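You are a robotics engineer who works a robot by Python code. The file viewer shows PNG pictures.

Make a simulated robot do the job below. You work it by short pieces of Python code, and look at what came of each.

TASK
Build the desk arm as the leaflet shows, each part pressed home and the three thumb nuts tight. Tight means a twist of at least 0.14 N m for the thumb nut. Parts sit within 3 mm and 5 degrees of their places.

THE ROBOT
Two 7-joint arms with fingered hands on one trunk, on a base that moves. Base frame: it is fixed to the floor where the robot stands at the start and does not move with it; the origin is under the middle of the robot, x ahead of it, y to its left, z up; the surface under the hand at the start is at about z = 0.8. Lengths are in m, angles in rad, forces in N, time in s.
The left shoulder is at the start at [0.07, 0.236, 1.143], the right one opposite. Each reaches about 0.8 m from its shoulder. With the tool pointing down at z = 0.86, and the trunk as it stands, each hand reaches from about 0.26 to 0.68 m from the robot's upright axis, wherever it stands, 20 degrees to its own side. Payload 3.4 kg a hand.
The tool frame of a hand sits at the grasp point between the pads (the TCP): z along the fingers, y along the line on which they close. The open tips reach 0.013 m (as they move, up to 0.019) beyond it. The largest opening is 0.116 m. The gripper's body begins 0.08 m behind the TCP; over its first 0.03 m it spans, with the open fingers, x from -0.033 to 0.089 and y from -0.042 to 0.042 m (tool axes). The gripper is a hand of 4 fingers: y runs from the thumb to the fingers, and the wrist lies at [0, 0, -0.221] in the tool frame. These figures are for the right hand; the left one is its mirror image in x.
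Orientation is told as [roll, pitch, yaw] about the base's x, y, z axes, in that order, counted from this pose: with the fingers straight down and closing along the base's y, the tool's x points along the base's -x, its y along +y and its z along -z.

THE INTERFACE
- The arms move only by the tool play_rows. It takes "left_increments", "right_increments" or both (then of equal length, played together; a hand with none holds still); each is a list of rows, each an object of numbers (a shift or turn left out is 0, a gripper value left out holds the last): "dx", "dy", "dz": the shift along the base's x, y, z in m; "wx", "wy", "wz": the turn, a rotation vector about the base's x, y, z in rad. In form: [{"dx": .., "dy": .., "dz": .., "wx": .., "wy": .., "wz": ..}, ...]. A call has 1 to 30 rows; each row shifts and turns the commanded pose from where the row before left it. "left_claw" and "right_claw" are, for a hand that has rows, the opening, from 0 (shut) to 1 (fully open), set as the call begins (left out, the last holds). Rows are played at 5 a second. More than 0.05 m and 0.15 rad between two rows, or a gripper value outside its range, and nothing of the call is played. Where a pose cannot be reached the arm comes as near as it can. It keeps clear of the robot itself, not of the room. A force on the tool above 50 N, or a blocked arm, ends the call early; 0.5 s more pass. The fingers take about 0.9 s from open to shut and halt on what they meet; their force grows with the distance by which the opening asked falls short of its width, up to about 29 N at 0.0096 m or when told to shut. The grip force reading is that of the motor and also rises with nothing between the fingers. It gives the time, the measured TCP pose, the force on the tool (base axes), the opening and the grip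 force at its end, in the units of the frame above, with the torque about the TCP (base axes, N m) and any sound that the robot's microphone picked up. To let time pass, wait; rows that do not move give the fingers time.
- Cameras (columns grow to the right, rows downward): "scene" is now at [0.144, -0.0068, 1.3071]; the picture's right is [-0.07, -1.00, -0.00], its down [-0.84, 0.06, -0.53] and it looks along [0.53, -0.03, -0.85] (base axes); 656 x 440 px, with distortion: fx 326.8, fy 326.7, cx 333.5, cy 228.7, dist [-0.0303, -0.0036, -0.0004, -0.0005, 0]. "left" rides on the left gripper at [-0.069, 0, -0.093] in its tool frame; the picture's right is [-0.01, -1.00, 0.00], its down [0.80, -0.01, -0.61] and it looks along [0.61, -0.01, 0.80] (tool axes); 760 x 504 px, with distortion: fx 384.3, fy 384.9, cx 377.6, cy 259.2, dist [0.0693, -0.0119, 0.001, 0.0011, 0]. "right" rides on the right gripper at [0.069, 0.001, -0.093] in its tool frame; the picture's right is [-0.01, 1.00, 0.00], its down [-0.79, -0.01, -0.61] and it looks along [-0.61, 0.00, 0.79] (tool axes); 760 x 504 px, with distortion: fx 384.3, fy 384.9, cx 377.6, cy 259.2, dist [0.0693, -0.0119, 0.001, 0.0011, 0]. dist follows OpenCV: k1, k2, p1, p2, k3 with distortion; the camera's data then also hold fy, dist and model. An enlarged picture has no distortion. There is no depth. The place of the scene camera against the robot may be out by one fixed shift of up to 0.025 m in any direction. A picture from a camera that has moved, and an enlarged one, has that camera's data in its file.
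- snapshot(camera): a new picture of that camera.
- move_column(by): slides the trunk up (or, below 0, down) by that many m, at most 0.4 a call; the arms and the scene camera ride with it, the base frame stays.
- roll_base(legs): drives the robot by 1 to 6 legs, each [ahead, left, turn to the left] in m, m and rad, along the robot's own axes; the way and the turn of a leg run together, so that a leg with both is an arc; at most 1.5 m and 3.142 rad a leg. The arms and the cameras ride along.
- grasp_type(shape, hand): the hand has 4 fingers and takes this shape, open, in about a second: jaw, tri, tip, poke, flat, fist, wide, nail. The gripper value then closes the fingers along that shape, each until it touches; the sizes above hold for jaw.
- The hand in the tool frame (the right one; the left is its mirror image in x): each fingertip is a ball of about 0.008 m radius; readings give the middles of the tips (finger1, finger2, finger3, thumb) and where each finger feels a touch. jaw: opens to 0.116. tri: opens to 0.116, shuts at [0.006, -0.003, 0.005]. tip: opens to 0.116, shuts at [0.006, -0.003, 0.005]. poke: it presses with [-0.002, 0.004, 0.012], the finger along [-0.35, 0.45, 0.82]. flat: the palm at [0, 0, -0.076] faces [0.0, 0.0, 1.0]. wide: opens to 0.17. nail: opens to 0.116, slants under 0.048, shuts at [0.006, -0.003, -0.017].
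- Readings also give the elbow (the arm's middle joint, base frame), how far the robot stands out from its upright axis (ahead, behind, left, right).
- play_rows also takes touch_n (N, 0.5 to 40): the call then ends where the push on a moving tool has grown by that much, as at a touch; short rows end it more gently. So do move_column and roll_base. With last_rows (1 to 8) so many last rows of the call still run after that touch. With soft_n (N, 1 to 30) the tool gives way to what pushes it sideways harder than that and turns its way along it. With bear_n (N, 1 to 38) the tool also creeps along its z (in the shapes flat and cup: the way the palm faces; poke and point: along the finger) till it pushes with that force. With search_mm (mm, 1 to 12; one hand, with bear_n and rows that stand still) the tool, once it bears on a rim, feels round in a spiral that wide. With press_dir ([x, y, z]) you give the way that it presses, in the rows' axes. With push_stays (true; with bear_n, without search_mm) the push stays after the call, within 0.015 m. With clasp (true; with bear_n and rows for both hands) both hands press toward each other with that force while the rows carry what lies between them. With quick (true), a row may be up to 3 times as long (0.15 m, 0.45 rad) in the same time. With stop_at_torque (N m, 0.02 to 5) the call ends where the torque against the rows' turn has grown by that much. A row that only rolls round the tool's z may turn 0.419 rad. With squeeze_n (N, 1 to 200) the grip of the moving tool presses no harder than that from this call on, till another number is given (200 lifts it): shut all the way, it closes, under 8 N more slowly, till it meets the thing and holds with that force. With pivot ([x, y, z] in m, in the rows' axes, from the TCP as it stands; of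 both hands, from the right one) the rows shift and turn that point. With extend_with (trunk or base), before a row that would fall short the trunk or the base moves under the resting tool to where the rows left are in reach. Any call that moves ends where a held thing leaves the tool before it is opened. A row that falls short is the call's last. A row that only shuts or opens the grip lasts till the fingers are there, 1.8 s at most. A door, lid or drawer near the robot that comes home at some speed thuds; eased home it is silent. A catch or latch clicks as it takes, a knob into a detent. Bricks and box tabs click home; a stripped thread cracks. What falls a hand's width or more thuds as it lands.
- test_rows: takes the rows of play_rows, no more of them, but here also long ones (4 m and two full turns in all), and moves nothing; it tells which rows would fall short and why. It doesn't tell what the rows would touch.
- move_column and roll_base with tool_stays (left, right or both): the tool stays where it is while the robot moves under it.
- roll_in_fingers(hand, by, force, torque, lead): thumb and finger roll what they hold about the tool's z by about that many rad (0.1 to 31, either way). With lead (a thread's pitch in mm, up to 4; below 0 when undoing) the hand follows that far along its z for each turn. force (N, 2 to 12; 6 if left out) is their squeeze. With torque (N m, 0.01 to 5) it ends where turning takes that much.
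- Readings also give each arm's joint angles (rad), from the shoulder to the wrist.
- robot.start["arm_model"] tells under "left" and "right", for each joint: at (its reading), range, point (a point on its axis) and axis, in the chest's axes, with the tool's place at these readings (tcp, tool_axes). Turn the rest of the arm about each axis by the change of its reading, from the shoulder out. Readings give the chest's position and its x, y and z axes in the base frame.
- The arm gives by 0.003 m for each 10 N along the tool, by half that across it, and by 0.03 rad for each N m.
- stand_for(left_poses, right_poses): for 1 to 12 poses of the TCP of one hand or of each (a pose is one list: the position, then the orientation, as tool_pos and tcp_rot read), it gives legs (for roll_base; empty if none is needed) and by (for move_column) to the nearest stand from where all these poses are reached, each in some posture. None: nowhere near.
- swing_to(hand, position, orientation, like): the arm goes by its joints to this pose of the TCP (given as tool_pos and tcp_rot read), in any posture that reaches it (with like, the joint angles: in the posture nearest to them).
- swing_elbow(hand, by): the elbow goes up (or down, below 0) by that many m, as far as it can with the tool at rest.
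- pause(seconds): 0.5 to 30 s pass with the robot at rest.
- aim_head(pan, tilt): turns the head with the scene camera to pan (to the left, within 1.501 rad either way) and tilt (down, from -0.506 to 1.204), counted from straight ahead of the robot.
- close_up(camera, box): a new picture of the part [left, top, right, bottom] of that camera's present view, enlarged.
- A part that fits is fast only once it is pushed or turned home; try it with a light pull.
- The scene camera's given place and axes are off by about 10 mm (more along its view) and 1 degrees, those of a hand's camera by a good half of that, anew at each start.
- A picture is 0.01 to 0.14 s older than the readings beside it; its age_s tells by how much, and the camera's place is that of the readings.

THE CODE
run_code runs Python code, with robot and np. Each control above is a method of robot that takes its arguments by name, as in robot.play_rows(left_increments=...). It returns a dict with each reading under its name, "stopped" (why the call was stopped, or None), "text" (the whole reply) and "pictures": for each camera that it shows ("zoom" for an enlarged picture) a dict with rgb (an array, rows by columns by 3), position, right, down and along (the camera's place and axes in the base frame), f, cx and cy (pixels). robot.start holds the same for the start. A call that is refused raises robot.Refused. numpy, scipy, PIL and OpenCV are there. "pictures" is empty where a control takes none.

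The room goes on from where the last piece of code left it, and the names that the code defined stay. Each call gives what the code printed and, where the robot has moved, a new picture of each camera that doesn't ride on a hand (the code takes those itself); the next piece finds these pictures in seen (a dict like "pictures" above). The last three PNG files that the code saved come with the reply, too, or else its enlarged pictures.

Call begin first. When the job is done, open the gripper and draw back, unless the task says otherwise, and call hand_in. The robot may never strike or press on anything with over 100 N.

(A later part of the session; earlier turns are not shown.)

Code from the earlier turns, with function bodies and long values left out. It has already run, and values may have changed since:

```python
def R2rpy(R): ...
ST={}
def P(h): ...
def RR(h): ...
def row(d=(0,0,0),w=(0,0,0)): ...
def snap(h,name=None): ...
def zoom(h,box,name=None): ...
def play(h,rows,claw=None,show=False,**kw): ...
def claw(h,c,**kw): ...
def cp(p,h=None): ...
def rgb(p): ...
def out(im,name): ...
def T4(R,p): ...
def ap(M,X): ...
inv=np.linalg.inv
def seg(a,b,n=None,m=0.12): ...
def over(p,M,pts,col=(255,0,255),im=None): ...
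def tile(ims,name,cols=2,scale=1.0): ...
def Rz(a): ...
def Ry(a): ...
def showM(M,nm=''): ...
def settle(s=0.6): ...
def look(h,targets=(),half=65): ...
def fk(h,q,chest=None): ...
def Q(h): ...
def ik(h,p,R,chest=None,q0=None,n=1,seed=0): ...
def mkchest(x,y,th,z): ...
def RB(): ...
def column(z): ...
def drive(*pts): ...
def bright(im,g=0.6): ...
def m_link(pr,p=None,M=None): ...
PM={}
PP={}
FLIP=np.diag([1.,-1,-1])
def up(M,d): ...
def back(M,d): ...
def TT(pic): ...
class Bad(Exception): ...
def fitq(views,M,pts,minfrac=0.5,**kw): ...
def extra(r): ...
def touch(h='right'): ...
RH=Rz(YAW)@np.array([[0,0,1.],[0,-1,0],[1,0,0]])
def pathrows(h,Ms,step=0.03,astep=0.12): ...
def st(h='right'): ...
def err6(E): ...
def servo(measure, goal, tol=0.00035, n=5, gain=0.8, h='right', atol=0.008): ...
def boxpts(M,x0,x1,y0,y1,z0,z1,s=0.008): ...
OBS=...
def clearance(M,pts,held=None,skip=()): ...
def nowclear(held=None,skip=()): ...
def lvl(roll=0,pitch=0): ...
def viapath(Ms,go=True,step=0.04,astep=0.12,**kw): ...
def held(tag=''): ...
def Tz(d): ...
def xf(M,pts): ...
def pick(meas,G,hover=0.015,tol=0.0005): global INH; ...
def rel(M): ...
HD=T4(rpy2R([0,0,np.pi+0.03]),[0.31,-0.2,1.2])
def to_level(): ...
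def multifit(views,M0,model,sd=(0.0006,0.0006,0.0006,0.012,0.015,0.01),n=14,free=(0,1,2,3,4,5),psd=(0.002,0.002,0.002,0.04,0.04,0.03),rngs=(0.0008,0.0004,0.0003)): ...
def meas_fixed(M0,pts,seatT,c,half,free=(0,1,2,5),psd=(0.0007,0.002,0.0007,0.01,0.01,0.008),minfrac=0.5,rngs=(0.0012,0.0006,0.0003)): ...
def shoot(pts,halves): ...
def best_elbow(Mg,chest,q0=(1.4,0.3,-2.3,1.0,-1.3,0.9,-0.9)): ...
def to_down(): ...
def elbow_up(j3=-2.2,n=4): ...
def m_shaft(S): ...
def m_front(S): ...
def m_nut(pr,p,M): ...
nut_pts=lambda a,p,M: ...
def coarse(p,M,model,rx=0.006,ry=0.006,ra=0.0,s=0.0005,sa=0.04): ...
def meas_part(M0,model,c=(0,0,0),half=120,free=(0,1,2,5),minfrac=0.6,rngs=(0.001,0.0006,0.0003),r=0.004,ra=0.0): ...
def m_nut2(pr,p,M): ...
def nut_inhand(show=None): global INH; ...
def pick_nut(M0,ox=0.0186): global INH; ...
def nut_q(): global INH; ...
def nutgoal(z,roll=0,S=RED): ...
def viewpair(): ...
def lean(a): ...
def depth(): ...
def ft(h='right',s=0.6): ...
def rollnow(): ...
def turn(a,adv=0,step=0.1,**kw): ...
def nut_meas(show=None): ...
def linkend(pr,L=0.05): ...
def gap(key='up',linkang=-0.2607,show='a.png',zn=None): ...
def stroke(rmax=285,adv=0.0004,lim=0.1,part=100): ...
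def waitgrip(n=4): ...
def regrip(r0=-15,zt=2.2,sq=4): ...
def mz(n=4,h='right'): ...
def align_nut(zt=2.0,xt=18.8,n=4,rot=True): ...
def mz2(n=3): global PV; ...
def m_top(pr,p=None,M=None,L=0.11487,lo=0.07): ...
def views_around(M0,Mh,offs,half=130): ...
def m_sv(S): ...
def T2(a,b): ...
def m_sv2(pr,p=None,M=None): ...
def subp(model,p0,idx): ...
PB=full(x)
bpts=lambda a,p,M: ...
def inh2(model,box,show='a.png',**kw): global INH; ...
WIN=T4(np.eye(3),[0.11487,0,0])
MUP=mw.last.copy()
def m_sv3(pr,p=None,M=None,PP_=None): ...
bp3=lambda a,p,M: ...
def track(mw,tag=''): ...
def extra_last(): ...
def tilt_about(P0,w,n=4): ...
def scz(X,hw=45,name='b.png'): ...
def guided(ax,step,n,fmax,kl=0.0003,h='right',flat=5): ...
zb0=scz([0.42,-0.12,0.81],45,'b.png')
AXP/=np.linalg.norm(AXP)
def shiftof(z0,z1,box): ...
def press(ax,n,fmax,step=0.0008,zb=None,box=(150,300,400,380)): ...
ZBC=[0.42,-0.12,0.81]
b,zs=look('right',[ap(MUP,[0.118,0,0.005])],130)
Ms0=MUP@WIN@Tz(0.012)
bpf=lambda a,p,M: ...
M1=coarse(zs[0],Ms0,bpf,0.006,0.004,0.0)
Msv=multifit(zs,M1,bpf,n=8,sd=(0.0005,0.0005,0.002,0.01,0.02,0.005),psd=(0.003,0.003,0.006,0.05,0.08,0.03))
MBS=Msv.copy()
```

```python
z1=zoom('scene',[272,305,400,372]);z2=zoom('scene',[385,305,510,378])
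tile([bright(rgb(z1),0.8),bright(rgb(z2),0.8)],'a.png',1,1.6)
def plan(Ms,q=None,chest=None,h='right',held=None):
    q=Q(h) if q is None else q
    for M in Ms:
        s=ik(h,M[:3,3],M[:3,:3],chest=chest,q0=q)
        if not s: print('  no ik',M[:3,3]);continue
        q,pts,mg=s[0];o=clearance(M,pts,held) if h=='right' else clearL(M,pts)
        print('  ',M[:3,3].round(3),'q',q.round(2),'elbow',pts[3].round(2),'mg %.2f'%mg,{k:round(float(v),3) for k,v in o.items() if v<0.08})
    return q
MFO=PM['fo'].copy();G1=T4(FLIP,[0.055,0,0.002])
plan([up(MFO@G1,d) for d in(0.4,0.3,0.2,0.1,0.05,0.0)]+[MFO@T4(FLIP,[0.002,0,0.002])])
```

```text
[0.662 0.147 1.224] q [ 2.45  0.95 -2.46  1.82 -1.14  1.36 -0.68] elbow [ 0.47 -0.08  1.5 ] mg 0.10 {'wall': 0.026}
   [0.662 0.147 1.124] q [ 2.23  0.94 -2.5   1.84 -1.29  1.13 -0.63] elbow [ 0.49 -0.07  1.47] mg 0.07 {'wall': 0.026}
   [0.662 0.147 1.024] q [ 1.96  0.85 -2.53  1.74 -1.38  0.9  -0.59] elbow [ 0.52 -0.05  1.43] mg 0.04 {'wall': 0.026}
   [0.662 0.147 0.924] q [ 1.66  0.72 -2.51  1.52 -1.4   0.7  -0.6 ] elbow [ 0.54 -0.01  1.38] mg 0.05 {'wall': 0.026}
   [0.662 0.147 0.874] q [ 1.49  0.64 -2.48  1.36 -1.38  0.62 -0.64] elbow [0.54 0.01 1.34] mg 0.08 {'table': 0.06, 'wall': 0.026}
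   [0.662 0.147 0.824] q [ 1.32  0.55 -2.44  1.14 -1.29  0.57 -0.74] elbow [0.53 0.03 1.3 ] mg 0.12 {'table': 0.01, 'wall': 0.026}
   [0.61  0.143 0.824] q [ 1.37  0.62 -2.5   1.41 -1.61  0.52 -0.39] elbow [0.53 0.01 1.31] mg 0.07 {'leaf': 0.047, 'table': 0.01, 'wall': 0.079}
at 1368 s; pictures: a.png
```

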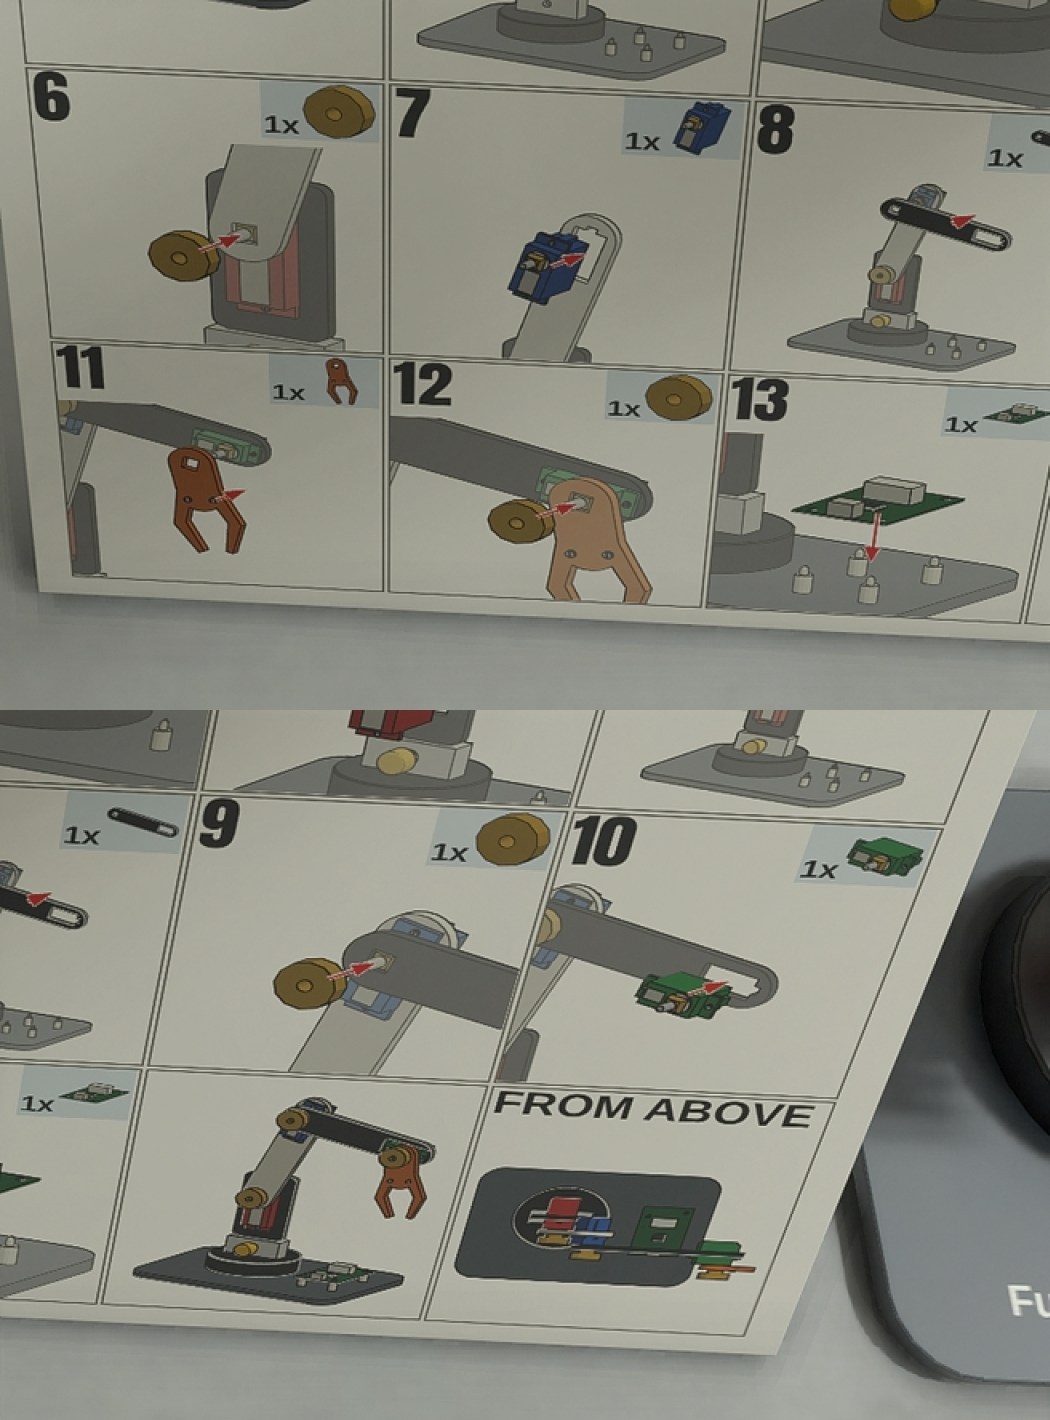

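```python
G1=T4(FLIP,[0.045,0,0.002])
viapath([up(MFO@G1,0.33),up(MFO@G1,0.07)],step=0.03,astep=0.08)
claw('right',0.6)
FO=m_link(PP['fo'])
b,zs=look('right',[ap(MFO,[0.055,0,0])],260)
M1=coarse(zs[0],MFO,FO,0.005,0.005,0.03,sa=0.01)
Mf=fitq(zs,M1,FO,free=(0,1,2,5),psd=[0.003,0.003,0.0008,1,1,0.03],rngs=(0.001,0.0006,0.0003),quiet=True);showM(Mf)
im=over(zs[0],Mf,FO);im=over(zs[0],Mf,np.vstack([seg((x,-0.04,-0.0055),(x,0.04,-0.0055),12) for x in(0,0.02,0.04,0.06,0.08,0.1)]),(0,255,0),im)
out(bright(im),'a.png')
```

```text
right t 1371.6 pos [0.6491 0.1478 0.8972] rpy [ 0.001  0.004 -3.081] F [-0.6  0.5  0.8] M [0.03, -0.03, 0.0] w 0.0518 gf 0.0 
   q [ 1.412  0.84  -2.192  1.52  -1.674  0.827 -0.529] clear {'wall': 0.041}
   good 67 of 72
 [0.6075 0.1432 0.8221] euler [0.     0.     0.0633]
at 1373 s; pictures: scene, a.png
```

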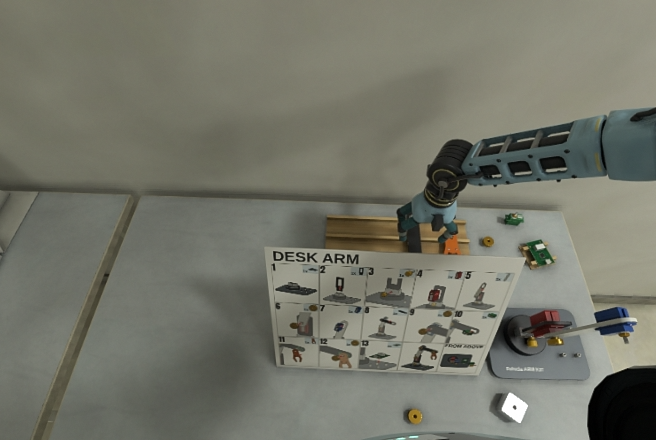

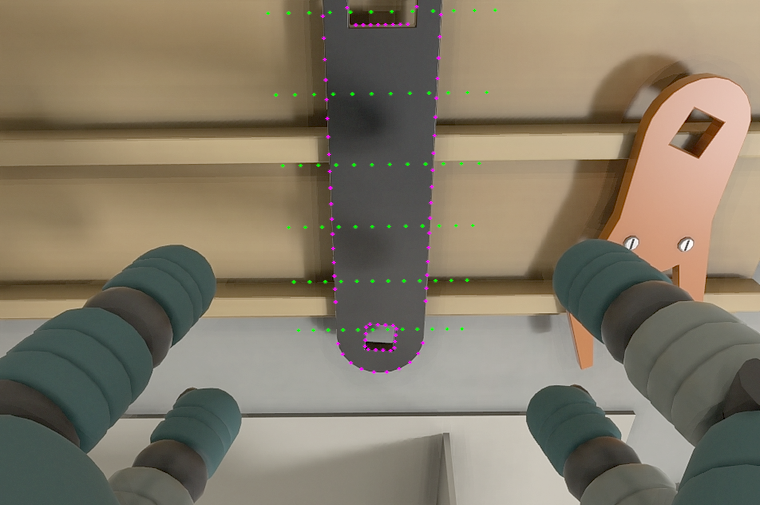

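```python
MFO=Mf.copy();MFO[2,3]=0.8222
claw('right',0.42)
FOH=FO[FO[:,0]<0.085]
mf=meas_part(MFO,FOH,c=(0.025,0,0),half=170,r=0.002,minfrac=0.5)
b,M=pick(mf,T4(FLIP,[0.0155,0,0.002]),hover=0.018,tol=0.0005)
claw('right',0.0,squeeze_n=8);waitgrip();st();touch()
ex=M[:3,0]
play('right',[row((0,0,0.0005))]+[row(-ex*0.002)]*4+[row((0,0,-0.0005))],touch_n=4);st()
claw('right',0.42)
mf.M=mf.M@T4(np.eye(3),[-0.008,0,0])
INH=inv(T4(FLIP,[0.0205,0,0.002]))
b,M=servo(mf,np.eye(4),tol=0.0005,n=3,atol=0.012);showM(M);mf.show('a.png')
```

```text
good 50 of 52
   good 46 of 46
   err mm/deg [ 0.65 -2.26 15.82  0.03 -0.29 -0.06] F [ 0.7 -0.4  0.1]
   good 43 of 44
   err mm/deg [ 0.31 -0.13 -0.13 -0.05  0.32 -0.12] F [-0.5  0.4 -0.9]
   q [ 1.173  0.735 -2.136  1.333 -1.738  0.707 -0.52 ] clear {'leaf': 0.049, 'table': 0.011, 'wall': 0.065}
right t 1382.1 pos [0.6244 0.1442 0.8235] rpy [-0.001 -0.006 -3.079] F [-0.7 -0.6 -0.5] M [0.02, 0.01, -0.03] w 0.0275 gf 7.8 
   touch [[0.0191, 0.0151, 0.0054], [-0.0188, 0.0146, 0.005], [-0.0175, -0.0169, 0.0042], [0.0179, -0.0162, 0.0039]]
right t 1383.7 pos [0.6155 0.1424 0.8247] rpy [-0.001 -0.006 -3.079] F [0.1 0.5 0. ] M [-0.02, 0.0, 0.02] w 0.0275 gf 7.7 
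   good 46 of 46
   err mm/deg [-3.99  0.14  1.33 -0.05  0.37  0.39] F [-0.6 -0.2  0.5]
   good 44 of 44
   err mm/deg [-0.57  1.03  0.36 -0.01 -0.14 -0.16] F [ 0.2  0.6 -0.7]
   good 46 of 46
   err mm/deg [-0.04  0.15 -1.17  0.01 -0.15 -0.35] F [ 0.2  0.1 -0.1]
   good 46 of 46
   err mm/deg [-0.31 -0.   -0.1  -0.12  0.44  0.16] F [-0.2 -1.   0.6]
 [0.5993 0.1412 0.8228] euler [0.     0.     0.0588]
at 1389 s; pictures: scene, a.png
```

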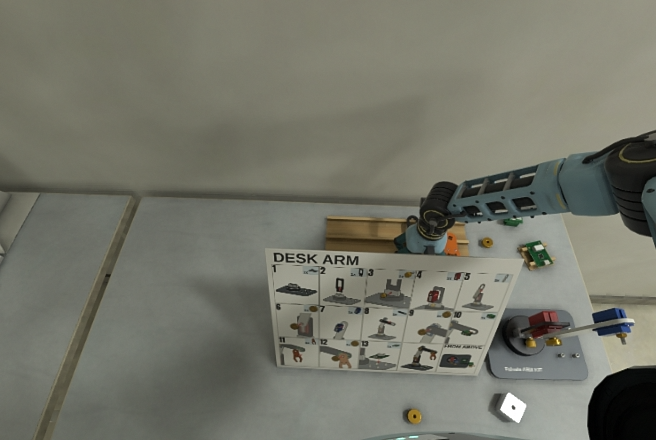

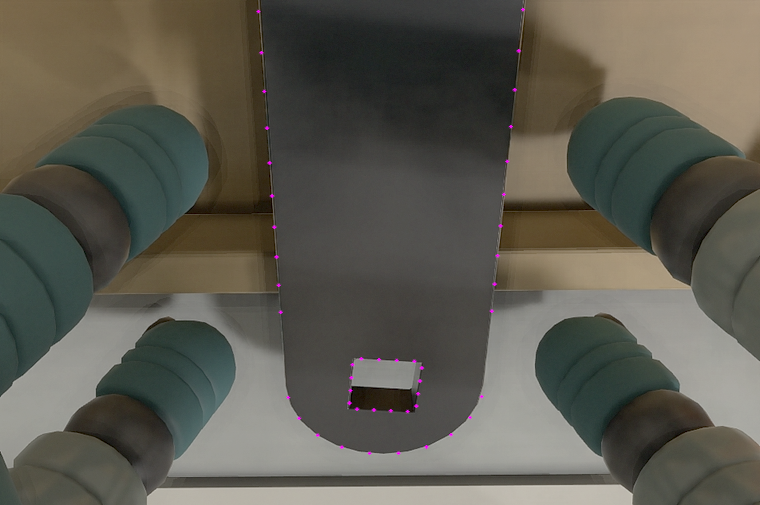

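```python
INH=inv(TT(b))@M
claw('right',0.0,squeeze_n=22);waitgrip();st();touch()
HOLD=True
play('right',[row((0,0,0.002))]*5,touch_n=5);held();st()
FB=[150,20,610,325]
p=inh2(FO,FB,'a.png',sd=(0.0004,0.0004,0.0004,0.01,0.01,0.004),psd=(0.002,0.002,0.001,0.04,0.04,0.03))
play('right',[row((0,0,0.01))]*4+[row((0,0,0))]*5);held()
p=inh2(FO,FB,'a.png',sd=(0.0004,0.0004,0.0004,0.01,0.01,0.004),psd=(0.002,0.002,0.001,0.04,0.04,0.03));st()
```

```text
right t 1390.9 pos [0.62   0.1433 0.8244] rpy [ 0.002 -0.008 -3.079] F [-0.2 -0.7  0.4] M [0.04, 0.02, -0.02] w 0.0272 gf 21.9 
   touch [[0.0192, 0.0157, 0.0052], [-0.0188, 0.0162, 0.0038], [-0.0191, -0.0161, 0.0043], [0.018, -0.0157, 0.0034]]
right t 1392.2 pos [0.6202 0.1442 0.833 ] rpy [ 0.002 -0.008 -3.079] F [ 0.2  0.2 -0.9] M [0.03, 0.0, 0.04] w 0.0272 gf 22.3 
   score 38.4 [-0.59 -0.41  0.11  0.86 -0.81  0.3 ]
   score 38.4 [-0.58 -0.41  0.12  0.9  -0.8   0.29]
   score 38.4 [-0.56 -0.41  0.13  0.86 -0.79  0.29]
   in tool [-20.79   0.41   1.8    0.97   1.25  -0.14] t 1392.2
   score 41.4 [ 0.16  0.02  0.13  0.11  0.45 -0.11]
   score 41.4 [ 0.18  0.02  0.14  0.08  0.46 -0.11]
   score 41.4 [ 0.2   0.02  0.16  0.15  0.48 -0.11]
   in tool [-20.63   0.39   1.67   1.08   0.79  -0.04] t 1394.1
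right t 1394.1 pos [0.6194 0.1439 0.8744] rpy [ 0.002 -0.008 -3.079] F [-0.2  0.  -0.6] M [0.0, -0.02, 0.03] w 0.0272 gf 22.1
at 1394 s; pictures: scene, a.png
```

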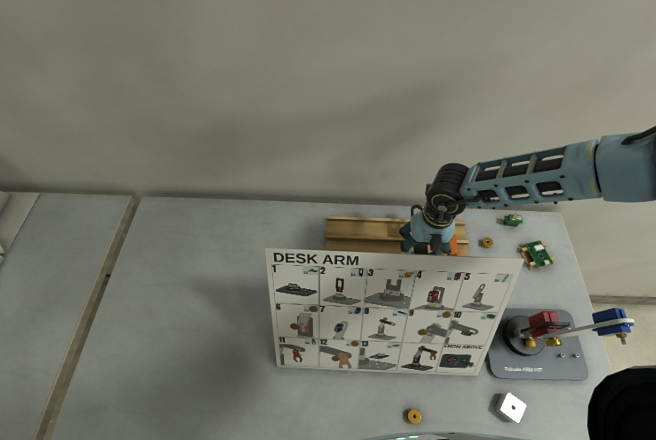

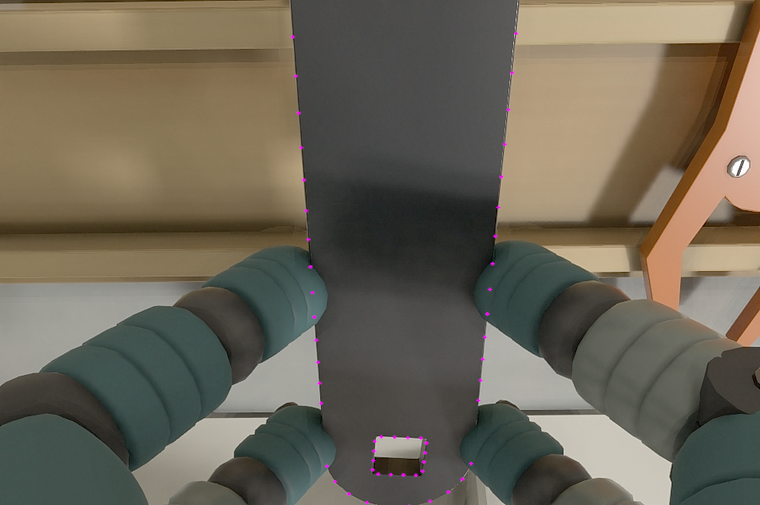

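```python
Mc=T4(RR('right'),P('right'))
viapath([up(Mc,0.3),rel(HD)],step=0.03,astep=0.08);held()
def spheresL(M,pts,closed=True):
    S=[(ap(M,[sx,sy,0.005]),0.009) for sx in(-0.019,0.019) for sy in(-0.006,0.006)]
    S+=[(ap(M,[sx,sy*0.028,-0.015]),0.011) for sx in(-0.019,0.019) for sy in(-1,1)]
    S+=[(ap(M,[sx,sy*0.048,-0.038]),0.015) for sx in(-0.019,0.019) for sy in(-1,1)]
    S+=[(ap(M,[0,0,z]),r) for z,r in((-0.085,0.048),(-0.125,0.045),(-0.17,0.04),(-0.221,0.06))]+[(ap(M,[-0.073,0,-0.1]),0.025)]
    S+=[(pts[5]+(pts[3]-pts[5])*t,0.048) for t in np.linspace(0.15,0.85,6)]+[(pts[3],0.075)]
    return np.array([s[0] for s in S]),np.array([s[1] for s in S])
def clearL(M,pts):
    C,r=spheresL(M,pts);o={k:(np.linalg.norm(C[:,None]-X[None],axis=2).min(1)-r).min() for k,X in OBS.items()}
    o['table']=(C[:,2]-r-0.8).min();return o
def supportM(pt,n,tilt,lean=0.0):
    # pt: contact point, n: outward normal toward the robot; tool x along n, fingers down and tilted to the right
    n=np.array(n,float);n[2]=0;n/=np.linalg.norm(n);right=np.cross([0,0,1],n);z=-np.cos(tilt)*np.array([0,0,1])+np.sin(tilt)*right
    R=np.c_[n,np.cross(z,n),z]@Ry(lean);return T4(R,pt-R@np.array([0.027,0,0.005]))
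ML=supportM(ap(MBS,[0.008,0,-0.0376]),MBS[:3,2],0.6);showM(ML);print(R2rpy(ML[:3,:3]),ML[:3,2])
FinB=T4(Rz(-(np.pi/2-0.07)),[0.0098,0,0.006])
MR=MBS@FinB@inv(INH);print('roll',np.degrees(np.arctan2(*(RH.T@MR[:3,:3])[[1,0],0])))
for bp in[(-0.09,-0.02,-0.15,1.38),(-0.07,-0.05,-0.15,1.38),(-0.07,-0.05,-0.25,1.38),(-0.08,-0.08,-0.15,1.38)]:
    C=mkchest(*bp);print(bp)
    plan([back(ML,0.1),ML],Q('left'),C,'left')
    plan([back(MR,0.06),MR],np.array([0.9,0.8,-1.9,1.9,-1.1,-1.4,-0.8]),C)
print(Q('left'))
```

```text
right t 1397.3 pos [0.5759 0.1259 1.2405] rpy [ 0.     0.005 -2.845] F [0.7 0.1 0.5] M [-0.02, 0.03, 0.02] w 0.0271 gf 21.9 
   q [ 2.005  1.349 -1.758  2.192 -1.358  1.705 -0.672] clear {}
 [ 0.4834 -0.1174  1.0414] euler [-2.5416  0.     -3.071 ]
[-0.6     0.      0.0706] [ 0.0398 -0.5632 -0.8253]
roll 101.3476156040277
(-0.09, -0.02, -0.15, 1.38)
   [ 0.479 -0.061  1.124] q [ 1.56  0.58 -1.79  1.4  -1.16  0.86 -0.71] elbow [0.28 0.29 1.37] mg 0.78 {'leaf': 0.053, 'up': 0.069, 'bl': 0.072}
   [ 0.483 -0.117  1.041] q [ 1.38  0.33 -1.8   1.12 -1.17  0.75 -0.78] elbow [0.29 0.23 1.32] mg 0.73 {'leaf': 0.054, 'up': 0.018, 'bl': -0.0}
   [ 0.354 -0.151  1.033] q [ 0.77  0.6  -1.96  1.79 -1.08 -1.4  -0.84] elbow [ 0.09 -0.42  1.2 ] mg 0.61 {'up': 0.067, 'bl': 0.037}
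   [ 0.413 -0.146  1.034] q [ 0.83  0.52 -1.9   1.63 -1.   -1.28 -0.8 ] elbow [ 0.11 -0.4   1.2 ] mg 0.67 {'br': 0.066, 'up': 0.007, 'bl': -0.005}
(-0.07, -0.05, -0.15, 1.38)
   [ 0.479 -0.061  1.124] q [ 1.6   0.71 -1.84  1.56 -1.16  0.82 -0.69] elbow [0.29 0.3  1.38] mg 0.73 {'leaf': 0.053, 'up': 0.069, 'bl': 0.072}
   [ 0.483 -0.117  1.041] q [ 1.43  0.47 -1.86  1.32 -1.2   0.69 -0.72] elbow [0.3  0.23 1.34] mg 0.71 {'leaf': 0.054, 'up': 0.018, 'bl': -0.0}
   [ 0.354 -0.151  1.033] q [ 0.72  0.53 -1.96  1.79 -1.09 -1.46 -0.9 ] elbow [ 0.11 -0.43  1.19] mg 0.54 {'up': 0.067, 'bl': 0.037}
   [ 0.413 -0.146  1.034] q [ 0.79  0.46 -1.89  1.65 -1.01 -1.34 -0.86] elbow [ 0.13 -0.42  1.19] mg 0.66 {'br': 0.066, 'up': 0.007, 'bl': -0.005}
(-0.07, -0.05, -0.25, 1.38)
   [ 0.479 -0.061  1.124] q [ 1.54  0.9  -1.76  1.69 -1.27  0.84 -0.62] elbow [0.3  0.31 1.37] mg 0.81 {'leaf': 0.053, 'up': 0.069, 'bl': 0.072}
   [ 0.483 -0.117  1.041] q [ 1.39  0.66 -1.8   1.46 -1.33  0.69 -0.62] elbow [0.32 0.25 1.33] mg 0.76 {'leaf': 0.054, 'up': 0.018, 'bl': -0.0}
   [ 0.354 -0.151  1.033] q [ 0.73  0.46 -1.95  1.74 -1.09 -1.37 -0.91] elbow [ 0.08 -0.43  1.18] mg 0.61 {'up': 0.067, 'bl': 0.037}
   [ 0.413 -0.146  1.034] q [ 0.79  0.37 -1.88  1.58 -1.02 -1.26 -0.87] elbow [ 0.1  -0.41  1.19] mg 0.68 {'br': 0.066, 'up': 0.007, 'bl': -0.005}
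(-0.08, -0.08, -0.15, 1.38)
   [ 0.479 -0.061  1.124] q [ 1.57  0.77 -1.79  1.54 -1.15  0.87 -0.77] elbow [0.27 0.28 1.37] mg 0.77 {'leaf': 0.053, 'up': 0.069, 'bl': 0.072}
   [ 0.483 -0.117  1.041] q [ 1.4   0.54 -1.82  1.32 -1.18  0.73 -0.8 ] elbow [0.29 0.22 1.33] mg 0.75 {'leaf': 0.054, 'up': 0.018, 'bl': -0.0}
   [ 0.354 -0.151  1.033] q [ 0.71  0.43 -1.93  1.72 -1.06 -1.46 -0.94] elbow [ 0.11 -0.44  1.18] mg 0.55 {'up': 0.067, 'bl': 0.037}
   [ 0.413 -0.146  1.034] q [ 0.76  0.36 -1.86  1.57 -0.99 -1.33 -0.9 ] elbow [ 0.12 -0.42  1.18] mg 0.68 {'br': 0.066, 'up': 0.007, 'bl': -0.005}
[ 2.138  1.223 -1.724  1.84  -1.279  1.883 -0.62 ]
at 1397 s; pictures: scene
```

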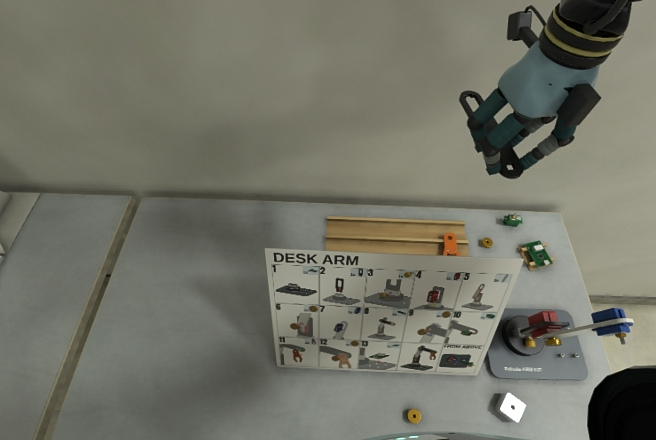

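```python
drive((-0.07,0.2,0.3),(-0.08,-0.05,-0.15));held();st();st('left')
to_level();held()
p=inh2(FO,FB,'a.png',sd=(0.0004,0.0004,0.0004,0.01,0.01,0.004),psd=(0.002,0.002,0.001,0.04,0.04,0.03))
```

```text
base [-0.0844 -0.051  -0.155 ] None 
right t 1401.0 pos [ 0.2384 -0.3962  1.2383] rpy [-0.008  0.003  2.931] F [-0.1  0.1 -0.6] M [-0.02, 0.05, -0.02] w 0.0272 gf 22.1 
left t 1401.0 pos [0.3815 0.2122 1.3221] rpy [ 0.003 -0.001  0.147] F [ 0.6 -0.5  0.4] M [0.01, 0.01, 0.01] w 0.116 gf 0.0 
right t 1401.6 pos [ 0.2401 -0.3939  1.2407] rpy [0.001 0.001 2.935] F [-0.2  0.2 -0.4] M [0.02, 0.02, 0.01] w 0.0272 gf 22.0 
   q [ 2.007  1.333 -1.752  2.182 -1.349  1.712 -0.663] clear {}
right t 1403.2 pos [ 0.2488 -0.4461  1.1819] rpy [0.001 0.398 2.987] F [-0.1  0.  -0.2] M [0.01, 0.02, 0.0] w 0.0272 gf 22.4 
   q [ 1.873  1.749 -1.833  2.433 -1.838  1.326 -0.857] clear {}
    [ 1.763  1.667 -1.957  2.314 -1.691  0.749 -1.176]
    [ 1.637  1.578 -2.077  2.185 -1.494  0.152 -1.543]
    [ 1.475  1.492 -2.173  2.063 -1.36  -0.464 -1.836]
    [ 1.243  1.356 -2.218  1.923 -1.134 -1.117 -2.159]
right t 1410.5 pos [ 0.3589 -0.4965  1.1008] rel.level [-0.241  -0.0008  0.0001] F [ 0.4  0.2 -0.4] M [0.02, 0.03, 0.02] w 0.0273 gf 21.8 
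   score 42.0 [ 0.15  0.31 -0.08 -0.62  0.51 -0.11]
   score 42.0 [ 0.18  0.31 -0.05 -0.63  0.54 -0.11]
   score 42.0 [ 0.16  0.31 -0.07 -0.64  0.52 -0.11]
   in tool [-20.47   0.08   1.74   0.47   0.28   0.07] t 1410.5
at 1410 s; pictures: scene, a.png
```

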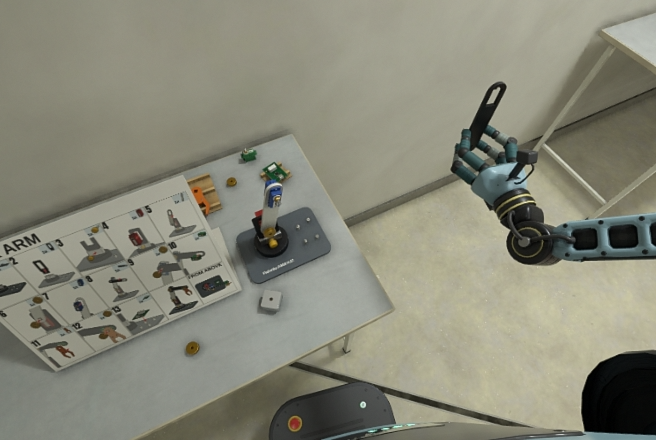

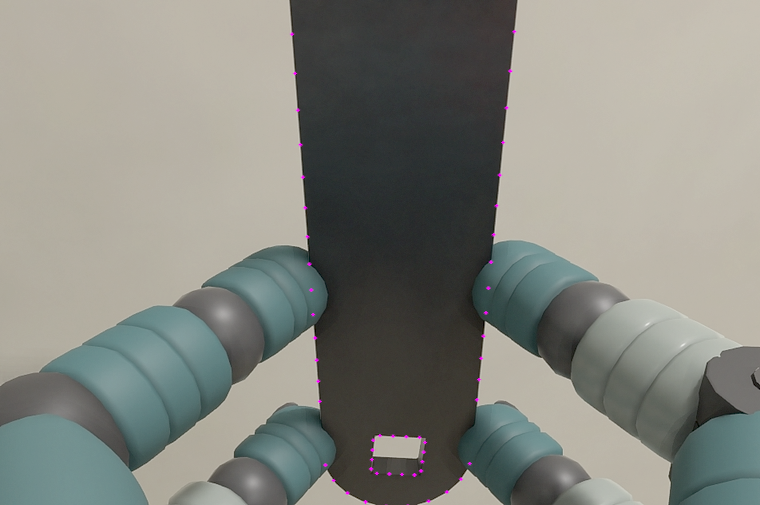

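```python
to_down();held()
drive((-0.07,0.2,0.3),(0.125,0.27,0.35));held();elbow_up()
Mp=MFO@T4(np.eye(3),[0.00975-0.0265,0,0]);Tp=Mp@inv(T4(FLIP,INH[:3,3]))
plan([up(Tp,d) for d in(0.3,0.2,0.1,0)])
viapath([up(Tp,0.33),up(Tp,0.03)],step=0.03,astep=0.08);held()
b,zs=look('right',[ap(Mp,[0.02,0,0])],200)
rails=np.vstack([seg((x,-0.05,-0.0055),(x,0.05,-0.0055),20) for x in(0.006,0.0135,0.060,0.067)])
out(bright(over(zs[0],MFO,rails)),'a.png')
```

```text
right t 1411.0 pos [ 0.3595 -0.4955  1.1014] rel.level [-0.244  -0.0027  0.0006] F [ 0.1 -0.6 -0.9] M [0.02, -0.02, -0.01] w 0.0273 gf 22.0 
   q [ 1.243  1.353 -2.217  1.925 -1.131 -1.117 -2.162] clear {}
    [ 1.381  1.454 -2.11   2.056 -1.319 -0.527 -1.815]
    [ 1.508  1.564 -1.99   2.189 -1.407  0.066 -1.58 ]
    [ 1.593  1.674 -1.826  2.328 -1.632  0.677 -1.197]
    [ 1.648  1.751 -1.606  2.431 -1.808  1.295 -0.859]
right t 1420.1 pos [ 0.2392 -0.3962  1.2363] rpy [ 0.007 -0.006  2.937] F [-0.3 -0.3  0.4] M [-0.02, 0.01, -0.02] w 0.0266 gf 21.5 
   q [ 1.737  1.346 -1.464  2.183 -1.384  1.775 -0.665] clear {}
base [0.1281 0.2736 0.349 ] None 
   q [ 2.707  1.211 -2.532  2.185 -1.218  1.504 -0.738] elbow [0.4257, -0.1326, 1.4691] clear [0.391 0.398 0.188]
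   [0.611 0.144 1.124] q [ 2.34  1.07 -2.57  2.07 -1.39  1.16 -0.5 ] elbow [ 0.47 -0.1   1.46] mg 0.00 {'wall': 0.077}
   [0.611 0.144 1.024] q [ 2.02  0.98 -2.57  1.97 -1.56  0.92 -0.42] elbow [ 0.5  -0.07  1.43] mg 0.00 {'leaf': 0.068, 'wall': 0.077}
   [0.611 0.144 0.924] q [ 1.7   0.82 -2.55  1.75 -1.64  0.69 -0.37] elbow [ 0.53 -0.03  1.38] mg 0.02 {'leaf': 0.063, 'wall': 0.077}
   [0.611 0.144 0.824] q [ 1.38  0.63 -2.51  1.4  -1.59  0.51 -0.42] elbow [0.53 0.02 1.31] mg 0.05 {'leaf': 0.048, 'table': 0.01, 'wall': 0.077}
right t 1430.1 pos [0.6108 0.1418 0.8538] rpy [ 0.003 -0.001 -3.076] F [-0.9  0.2 -0.7] M [-0.01, 0.0, 0.02] w 0.0267 gf 21.9 
   q [ 1.265  0.86  -2.159  1.553 -1.845  0.764 -0.408] clear {'leaf': 0.044, 'table': 0.04}
at 1431 s; pictures: scene, a.png
```

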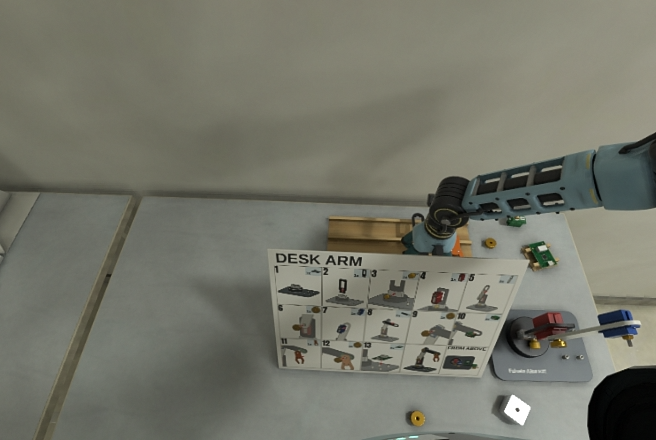

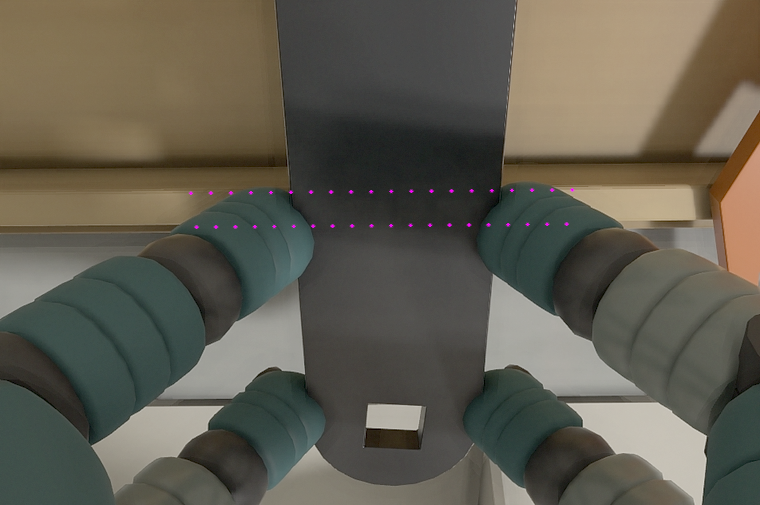

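```python
play('right',[row((0,0,-0.005))]*5+[row((0,0,-0.001))]*8,touch_n=2.5);st()
HOLD=False;claw('right',0.42)
b=cp(snap('right'));M0=TT(b)@INH;M0=T4(Rz(np.arctan2(M0[1,0],M0[0,0])),[M0[0,3],M0[1,3],0.8222])
mf=meas_part(M0,FOH,c=(0.03,0,0),half=190,r=0.002,minfrac=0.5);b,M=mf()
def rail_in(M): return (inv(M)@MFO@np.array([0.0096,0,0,1]))[0]*1000
print('rail at',rail_in(M))
g=rail_in(M)/1000+0.006
INH=inv(T4(FLIP,[g,0,0.002]));b,M=servo(mf,np.eye(4),tol=0.0006,n=2,atol=0.012)
claw('right',0.0,squeeze_n=8);waitgrip();touch()
play('right',[row((0,0,0.0005))]+[row(-M[:3,0]*0.002)]*6+[row((0,0,-0.0005))],touch_n=4);st()
claw('right',0.42);mf.M=mf.M@T4(np.eye(3),[-0.012,0,0]);b,M=mf();print('rail at',rail_in(M))
g=min(0.043,rail_in(M)/1000+0.005)
INH=inv(T4(FLIP,[g,0,0.002]));b,M=servo(mf,np.eye(4),tol=0.0005,n=3,atol=0.012);showM(M);print(g);mf.show('a.png')
```

```text
> stopped in row 11 (right hand): the force on the tool changed by as much as was asked; the commanded pose now lies on the row's line, as far along as the tool got
right t 1433.4 pos [0.6111 0.1442 0.8249] rpy [ 0.002  0.006 -3.078] F [-0.7 -0.1  0. ] M [0.0, -0.02, 0.0] w 0.0266 gf 22.3 STOP stopped in row 11 (right hand): the force on the tool changed by as much as was asked; the commanded pose now lies on the row's line, as far along as the tool got
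   good 45 of 48
rail at 26.05157290443378
   good 47 of 48
   err mm/deg [-12.11   0.17  -0.99  -0.16  -0.15  -0.61] F [-0.7 -0.5  0.7]
   good 48 of 50
   err mm/deg [ 0.16  0.38  1.34  0.3   0.05 -0.1 ] F [ 0.  -0.5  0. ]
   good 46 of 50
   err mm/deg [-0.02  0.08  0.04 -0.21  0.02 -0.14] F [ 0.2 -0.5 -0.4]
   touch [[0.0183, 0.0146, 0.0041], [-0.019, 0.0162, 0.0044], [-0.0187, -0.0164, 0.0038], [0.0193, -0.0171, 0.0036]]
right t 1443.8 pos [0.6115 0.1441 0.8248] rpy [ 0.004 -0.001 -3.069] F [-0.2  0.  -0.7] M [0.01, 0.02, -0.03] w 0.0294 gf 7.9 
   good 48 of 50
rail at 38.546673819505834
   good 48 of 50
   err mm/deg [-10.81   0.45   0.71  -0.23   0.04  -0.7 ] F [ 0.1  1.1 -0.1]
   good 50 of 50
   err mm/deg [-1.    0.65  0.23  0.26  0.09  0.09] F [ 0.8 -0.4  0.6]
   good 51 of 52
   err mm/deg [-0.17  0.19 -0.36  0.25  0.08  0.03] F [-0.5  0.6 -0.6]
 [0.5784 0.1399 0.8227] euler [0.     0.     0.0844]
0.043
at 1449 s; pictures: scene, a.png
```

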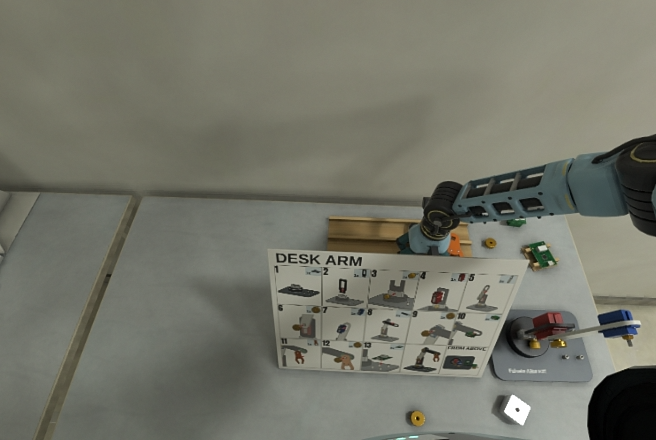

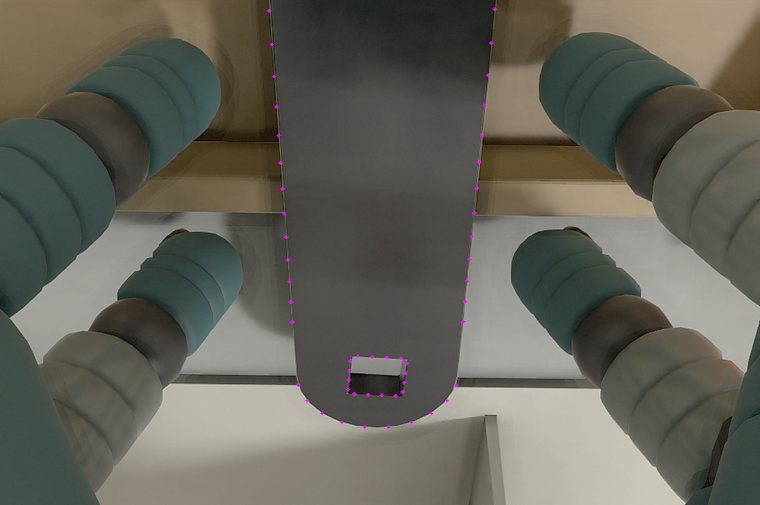

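```python
INH=inv(T4(FLIP,[0.041,0,0.002]));b,M=servo(mf,np.eye(4),tol=0.0006,n=2,atol=0.012);INH=inv(TT(b))@M
claw('right',0.0,squeeze_n=24);waitgrip();st();touch();HOLD=True
play('right',[row((0,0,0.002))]*5,touch_n=5);held()
play('right',[row((0,0,0.01))]*4);held()
FB=[120,40,640,385]
def inh_fo(): return inh2(FO,FB,'a.png',sd=(0.0004,0.0004,0.0004,0.01,0.01,0.004),psd=(0.002,0.002,0.001,0.04,0.04,0.03))
inh_fo()
Mc=T4(RR('right'),P('right'))
viapath([up(Mc,0.3),rel(HD)],step=0.03,astep=0.08);held()
drive((-0.07,0.2,0.3),(-0.08,-0.05,-0.15));held()
to_level();held();inh_fo()
```

```text
good 52 of 52
   err mm/deg [ 1.87  0.1  -0.37  0.25  0.07  0.07] F [ 0.5 -0.1  0.3]
   good 52 of 52
   err mm/deg [ 1.08 -0.55 -0.14 -0.24 -0.29  0.03] F [0.3 0.1 0.1]
   good 50 of 50
   err mm/deg [-0.01  0.12  0.24 -0.3   0.21  0.08] F [ 0.  -0.1 -0.2]
right t 1454.2 pos [0.6205 0.1449 0.8232] rpy [ 0.004 -0.004 -3.056] F [-0.2  0.   0.1] M [0.0, -0.01, -0.02] w 0.0293 gf 23.6 
   touch [[0.0186, 0.0146, 0.004], [-0.0193, 0.0157, 0.0043], [-0.0197, -0.0153, 0.0049], [0.019, -0.0156, 0.0028]]
   score 51.9 [-0.16 -0.83  0.5   0.58 -0.15  0.89]
   score 51.9 [-0.16 -0.83  0.49  0.63 -0.16  0.89]
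   score 51.8 [-0.16 -0.83  0.49  0.52 -0.16  0.89]
   in tool [-41.14   0.95   1.75   0.88   0.36  -0.82] t 1457.1
right t 1460.4 pos [0.5797 0.1258 1.2356] rpy [-0.006  0.002 -2.84 ] F [ 0.7  1.2 -0.2] M [-0.02, -0.01, 0.05] w 0.0295 gf 23.8 
   q [ 1.965  1.37  -1.714  2.196 -1.363  1.716 -0.686] clear {}
base [-0.0768 -0.0462 -0.145 ] None 
right t 1464.5 pos [ 0.25   -0.3905  1.2367] rpy [-0.002  0.     2.941] F [0.7 0.  0.2] M [-0.01, -0.03, -0.01] w 0.0295 gf 24.1 
   q [ 1.965  1.363 -1.71   2.196 -1.36   1.717 -0.67 ] clear {}
right t 1466.2 pos [ 0.2585 -0.4411  1.1783] rpy [-0.003  0.4    2.996] F [ 0.6 -0.1 -0.9] M [0.0, 0.02, 0.0] w 0.0295 gf 24.5 
   q [ 1.831  1.765 -1.794  2.442 -1.834  1.318 -0.862] clear {}
    [ 1.726  1.682 -1.918  2.328 -1.688  0.749 -1.18 ]
    [ 1.604  1.59  -2.044  2.208 -1.559  0.145 -1.485]
    [ 1.447  1.487 -2.138  2.082 -1.333 -0.468 -1.862]
    [ 1.211  1.36  -2.189  1.936 -1.14  -1.124 -2.175]
right t 1473.2 pos [ 0.3722 -0.4871  1.099 ] rel.level [-0.2308  0.0033 -0.006 ] F [-0.3  0.4 -0.3] M [-0.02, 0.03, 0.01] w 0.0291 gf 24.3 
   score 53.9 [-0.8   0.28 -0.67 -0.34 -0.19  0.15]
   score 53.9 [-0.8   0.28 -0.67 -0.4  -0.19  0.15]
   score 53.9 [-0.8   0.28 -0.67 -0.4  -0.19  0.15]
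   in tool [-41.95   0.68   2.42   0.54   0.56  -0.97] t 1473.2
at 1473 s; pictures: scene, a.png
```

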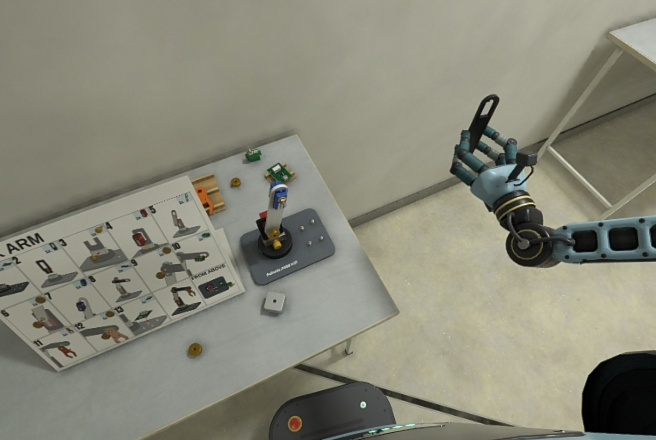

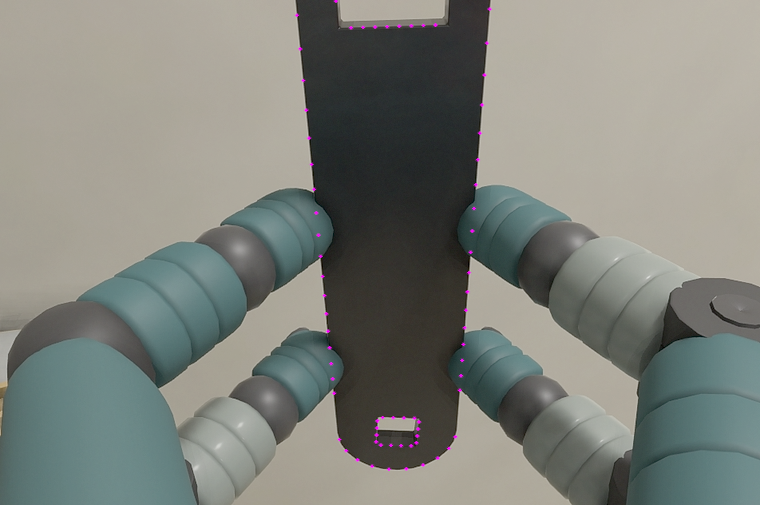

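```python
INH=INH@T4(np.eye(3),[0.0005,0,0.00043])
MR=MBS@FinB@inv(INH)
Mv=back(MR,0.075)@T4(np.eye(3),[0,-0.045,0])
viapath([T4(lvl(0.5),[0.33,-0.36,1.09]),Mv],step=0.03,astep=0.12);held()
mbs=meas_fixed(MBS,bpf,np.eye(4),(0,0,0),70,psd=(0.002,0.002,0.001,1,1,0.005),minfrac=0.4,rngs=(0.0015,0.0008,0.0004))
b,S1=mbs();print(err6(inv(MBS)@S1));mbs.show('a.png')
def viaL(Ms,step=0.03,astep=0.1,**kw):
    rows=pathrows('left',Ms,step,astep);t=robot.test_rows(left_increments=rows[:30])['text']
    if not t.startswith('every'): print(t[:400]);raise Bad('reach')
    for i in range(0,len(rows),30):
        r=play('left',rows[i:i+30],**kw)
        if r['stopped']: st('left');raise Bad('stopped')
    st('left');M,pts=fk('left',Q('left'));print('   qL',Q('left'),{k:round(float(v),3) for k,v in clearL(M,pts).items() if v<0.08})
LPARK=inv(mkchest(*RB(),ST['chest position'][2]))@T4(RR('left'),P('left'))
claw('left',0.0,squeeze_n=10)
ML=supportM(ap(MBS,[0.008,0,-0.0376]),MBS[:3,2],0.6);ML2=ML@T4(np.eye(3),[-0.02,0,0])
plan([up(back(ML2,0.1),0.08),back(ML2,0.1),ML2],h='left')
viaL([up(back(ML2,0.1),0.08),back(ML2,0.07)])
out(bright(rgb(snap('left'))),'b.png')
```

```text
right t 1476.9 pos [ 0.3377 -0.1803  1.0708] rel.level [0.0165 0.0209 1.7857] F [ 1.2 -0.5 -0.7] M [0.02, 0.0, 0.01] w 0.0291 gf 24.2 
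   q [ 0.737  0.705 -1.904  1.995 -1.114 -1.431 -0.955] clear {'bl': 0.055}
   good 10 of 52
Traceback (most recent call last):
  File "code198", line 7, in <module>
    b,S1=mbs();print(err6(inv(MBS)@S1));mbs.show('a.png')
         ~~~^^
  File "code110", line 6, in f
    M=fitq(zs,f.M,pts,free=free,psd=list(psd),rngs=rngs,quiet=True,minfrac=minfrac);f.z=zs[0];f.last=M;f.b=b;return b,M@seatT
  File "code40", line 14, in fitq
    out(bright(over(views[0],M2,model(None,views[0],M2))),'bad.png');raise Bad('poor fit')
                                                                     ^^^^^^^^^^^^^^^^^^^^^
Bad: poor fit
at 1478 s; pictures: scene, bad.png
```

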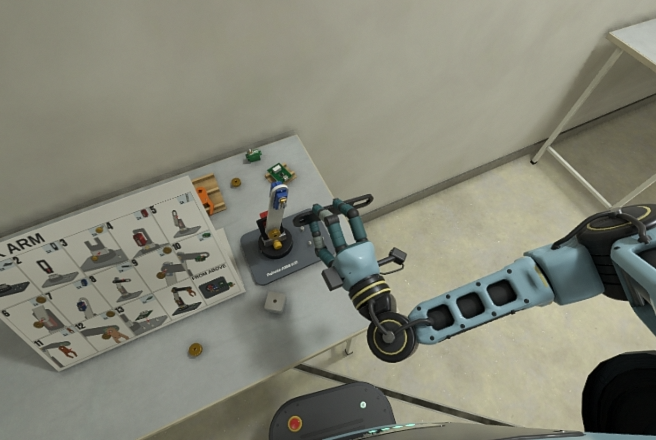

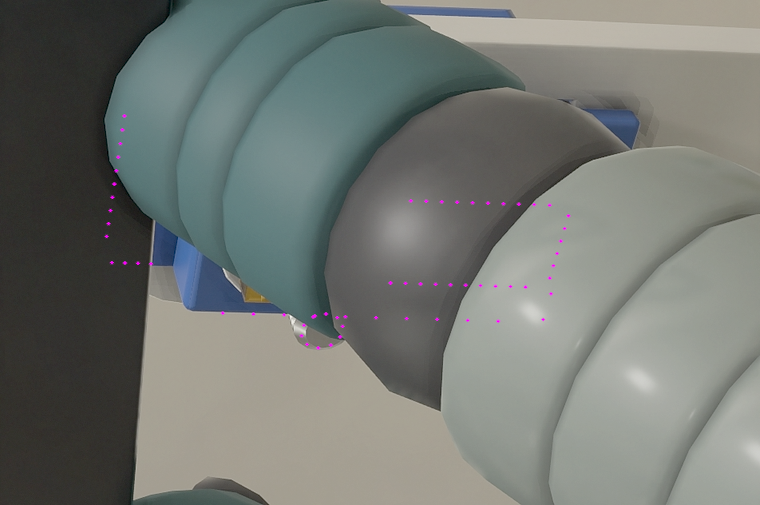

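```python
Mv=back(MR,0.075)@T4(np.eye(3),[0.024,-0.052,0])
viapath([Mv],step=0.02);held()
mbs=meas_fixed(MBS,bpf,np.eye(4),(0,0,0),70,psd=(0.002,0.002,0.001,1,1,0.005),minfrac=0.3,rngs=(0.0015,0.0008,0.0004))
b,S1=mbs();print(err6(inv(MBS)@S1));mbs.show('a.png')
def viaL(Ms,step=0.03,astep=0.1,**kw):
    rows=pathrows('left',Ms,step,astep);t=robot.test_rows(left_increments=rows[:30])['text']
    if not t.startswith('every'): print(t[:400]);raise Bad('reach')
    for i in range(0,len(rows),30):
        r=play('left',rows[i:i+30],**kw)
        if r['stopped']: st('left');raise Bad('stopped')
    st('left');M,pts=fk('left',Q('left'));print('   qL',Q('left'),{k:round(float(v),3) for k,v in clearL(M,pts).items() if v<0.08})
LPARK=inv(mkchest(*RB(),ST['chest position'][2]))@T4(RR('left'),P('left'))
claw('left',0.0,squeeze_n=10)
ML=supportM(ap(MBS,[0.008,0,-0.0376]),MBS[:3,2],0.6);ML2=ML@T4(np.eye(3),[-0.02,0,0])
plan([up(back(ML2,0.1),0.08),back(ML2,0.1),ML2],h='left')
viaL([up(back(ML2,0.1),0.08),back(ML2,0.07)])
out(bright(rgb(snap('left'))),'b.png')
```

```text
right t 1478.5 pos [ 0.3428 -0.2081  1.0744] rel.level [0.0251 0.0263 1.7887] F [ 0.7 -0.9  0.6] M [-0.01, 0.01, -0.03] w 0.0291 gf 23.9 
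   q [ 0.756  0.792 -1.908  2.016 -1.14  -1.391 -0.897] clear {'bl': 0.063}
   good 24 of 61
[-0.22  1.68 -0.16 -0.   -0.    0.  ]
   [ 0.499 -0.06   1.204] q [ 1.61  0.65 -1.61  1.4  -1.16  1.08 -0.7 ] elbow [0.28 0.28 1.39] mg 0.92 {}
   [ 0.499 -0.06   1.124] q [ 1.48  0.63 -1.66  1.37 -1.21  0.95 -0.77] elbow [0.28 0.28 1.35] mg 0.91 {'leaf': 0.049, 'up': 0.078, 'bl': 0.076}
   [ 0.503 -0.116  1.041] q [ 1.33  0.39 -1.68  1.1  -1.23  0.83 -0.84] elbow [0.29 0.22 1.31] mg 0.79 {'leaf': 0.048, 'up': 0.038, 'bl': 0.019}
left t 1488.3 pos [ 0.5006 -0.0744  1.1   ] rpy [-0.595 -0.003  0.07 ] F [ 0.3  0.1 -0.4] M [-0.01, -0.02, 0.0] w 0.0 gf 10.0 
   qL [ 1.459  0.583 -1.709  1.339 -1.206  0.883 -0.777] {'leaf': 0.034, 'up': 0.054, 'bl': 0.049}
at 1488 s; pictures: scene, a.png, b.png
```

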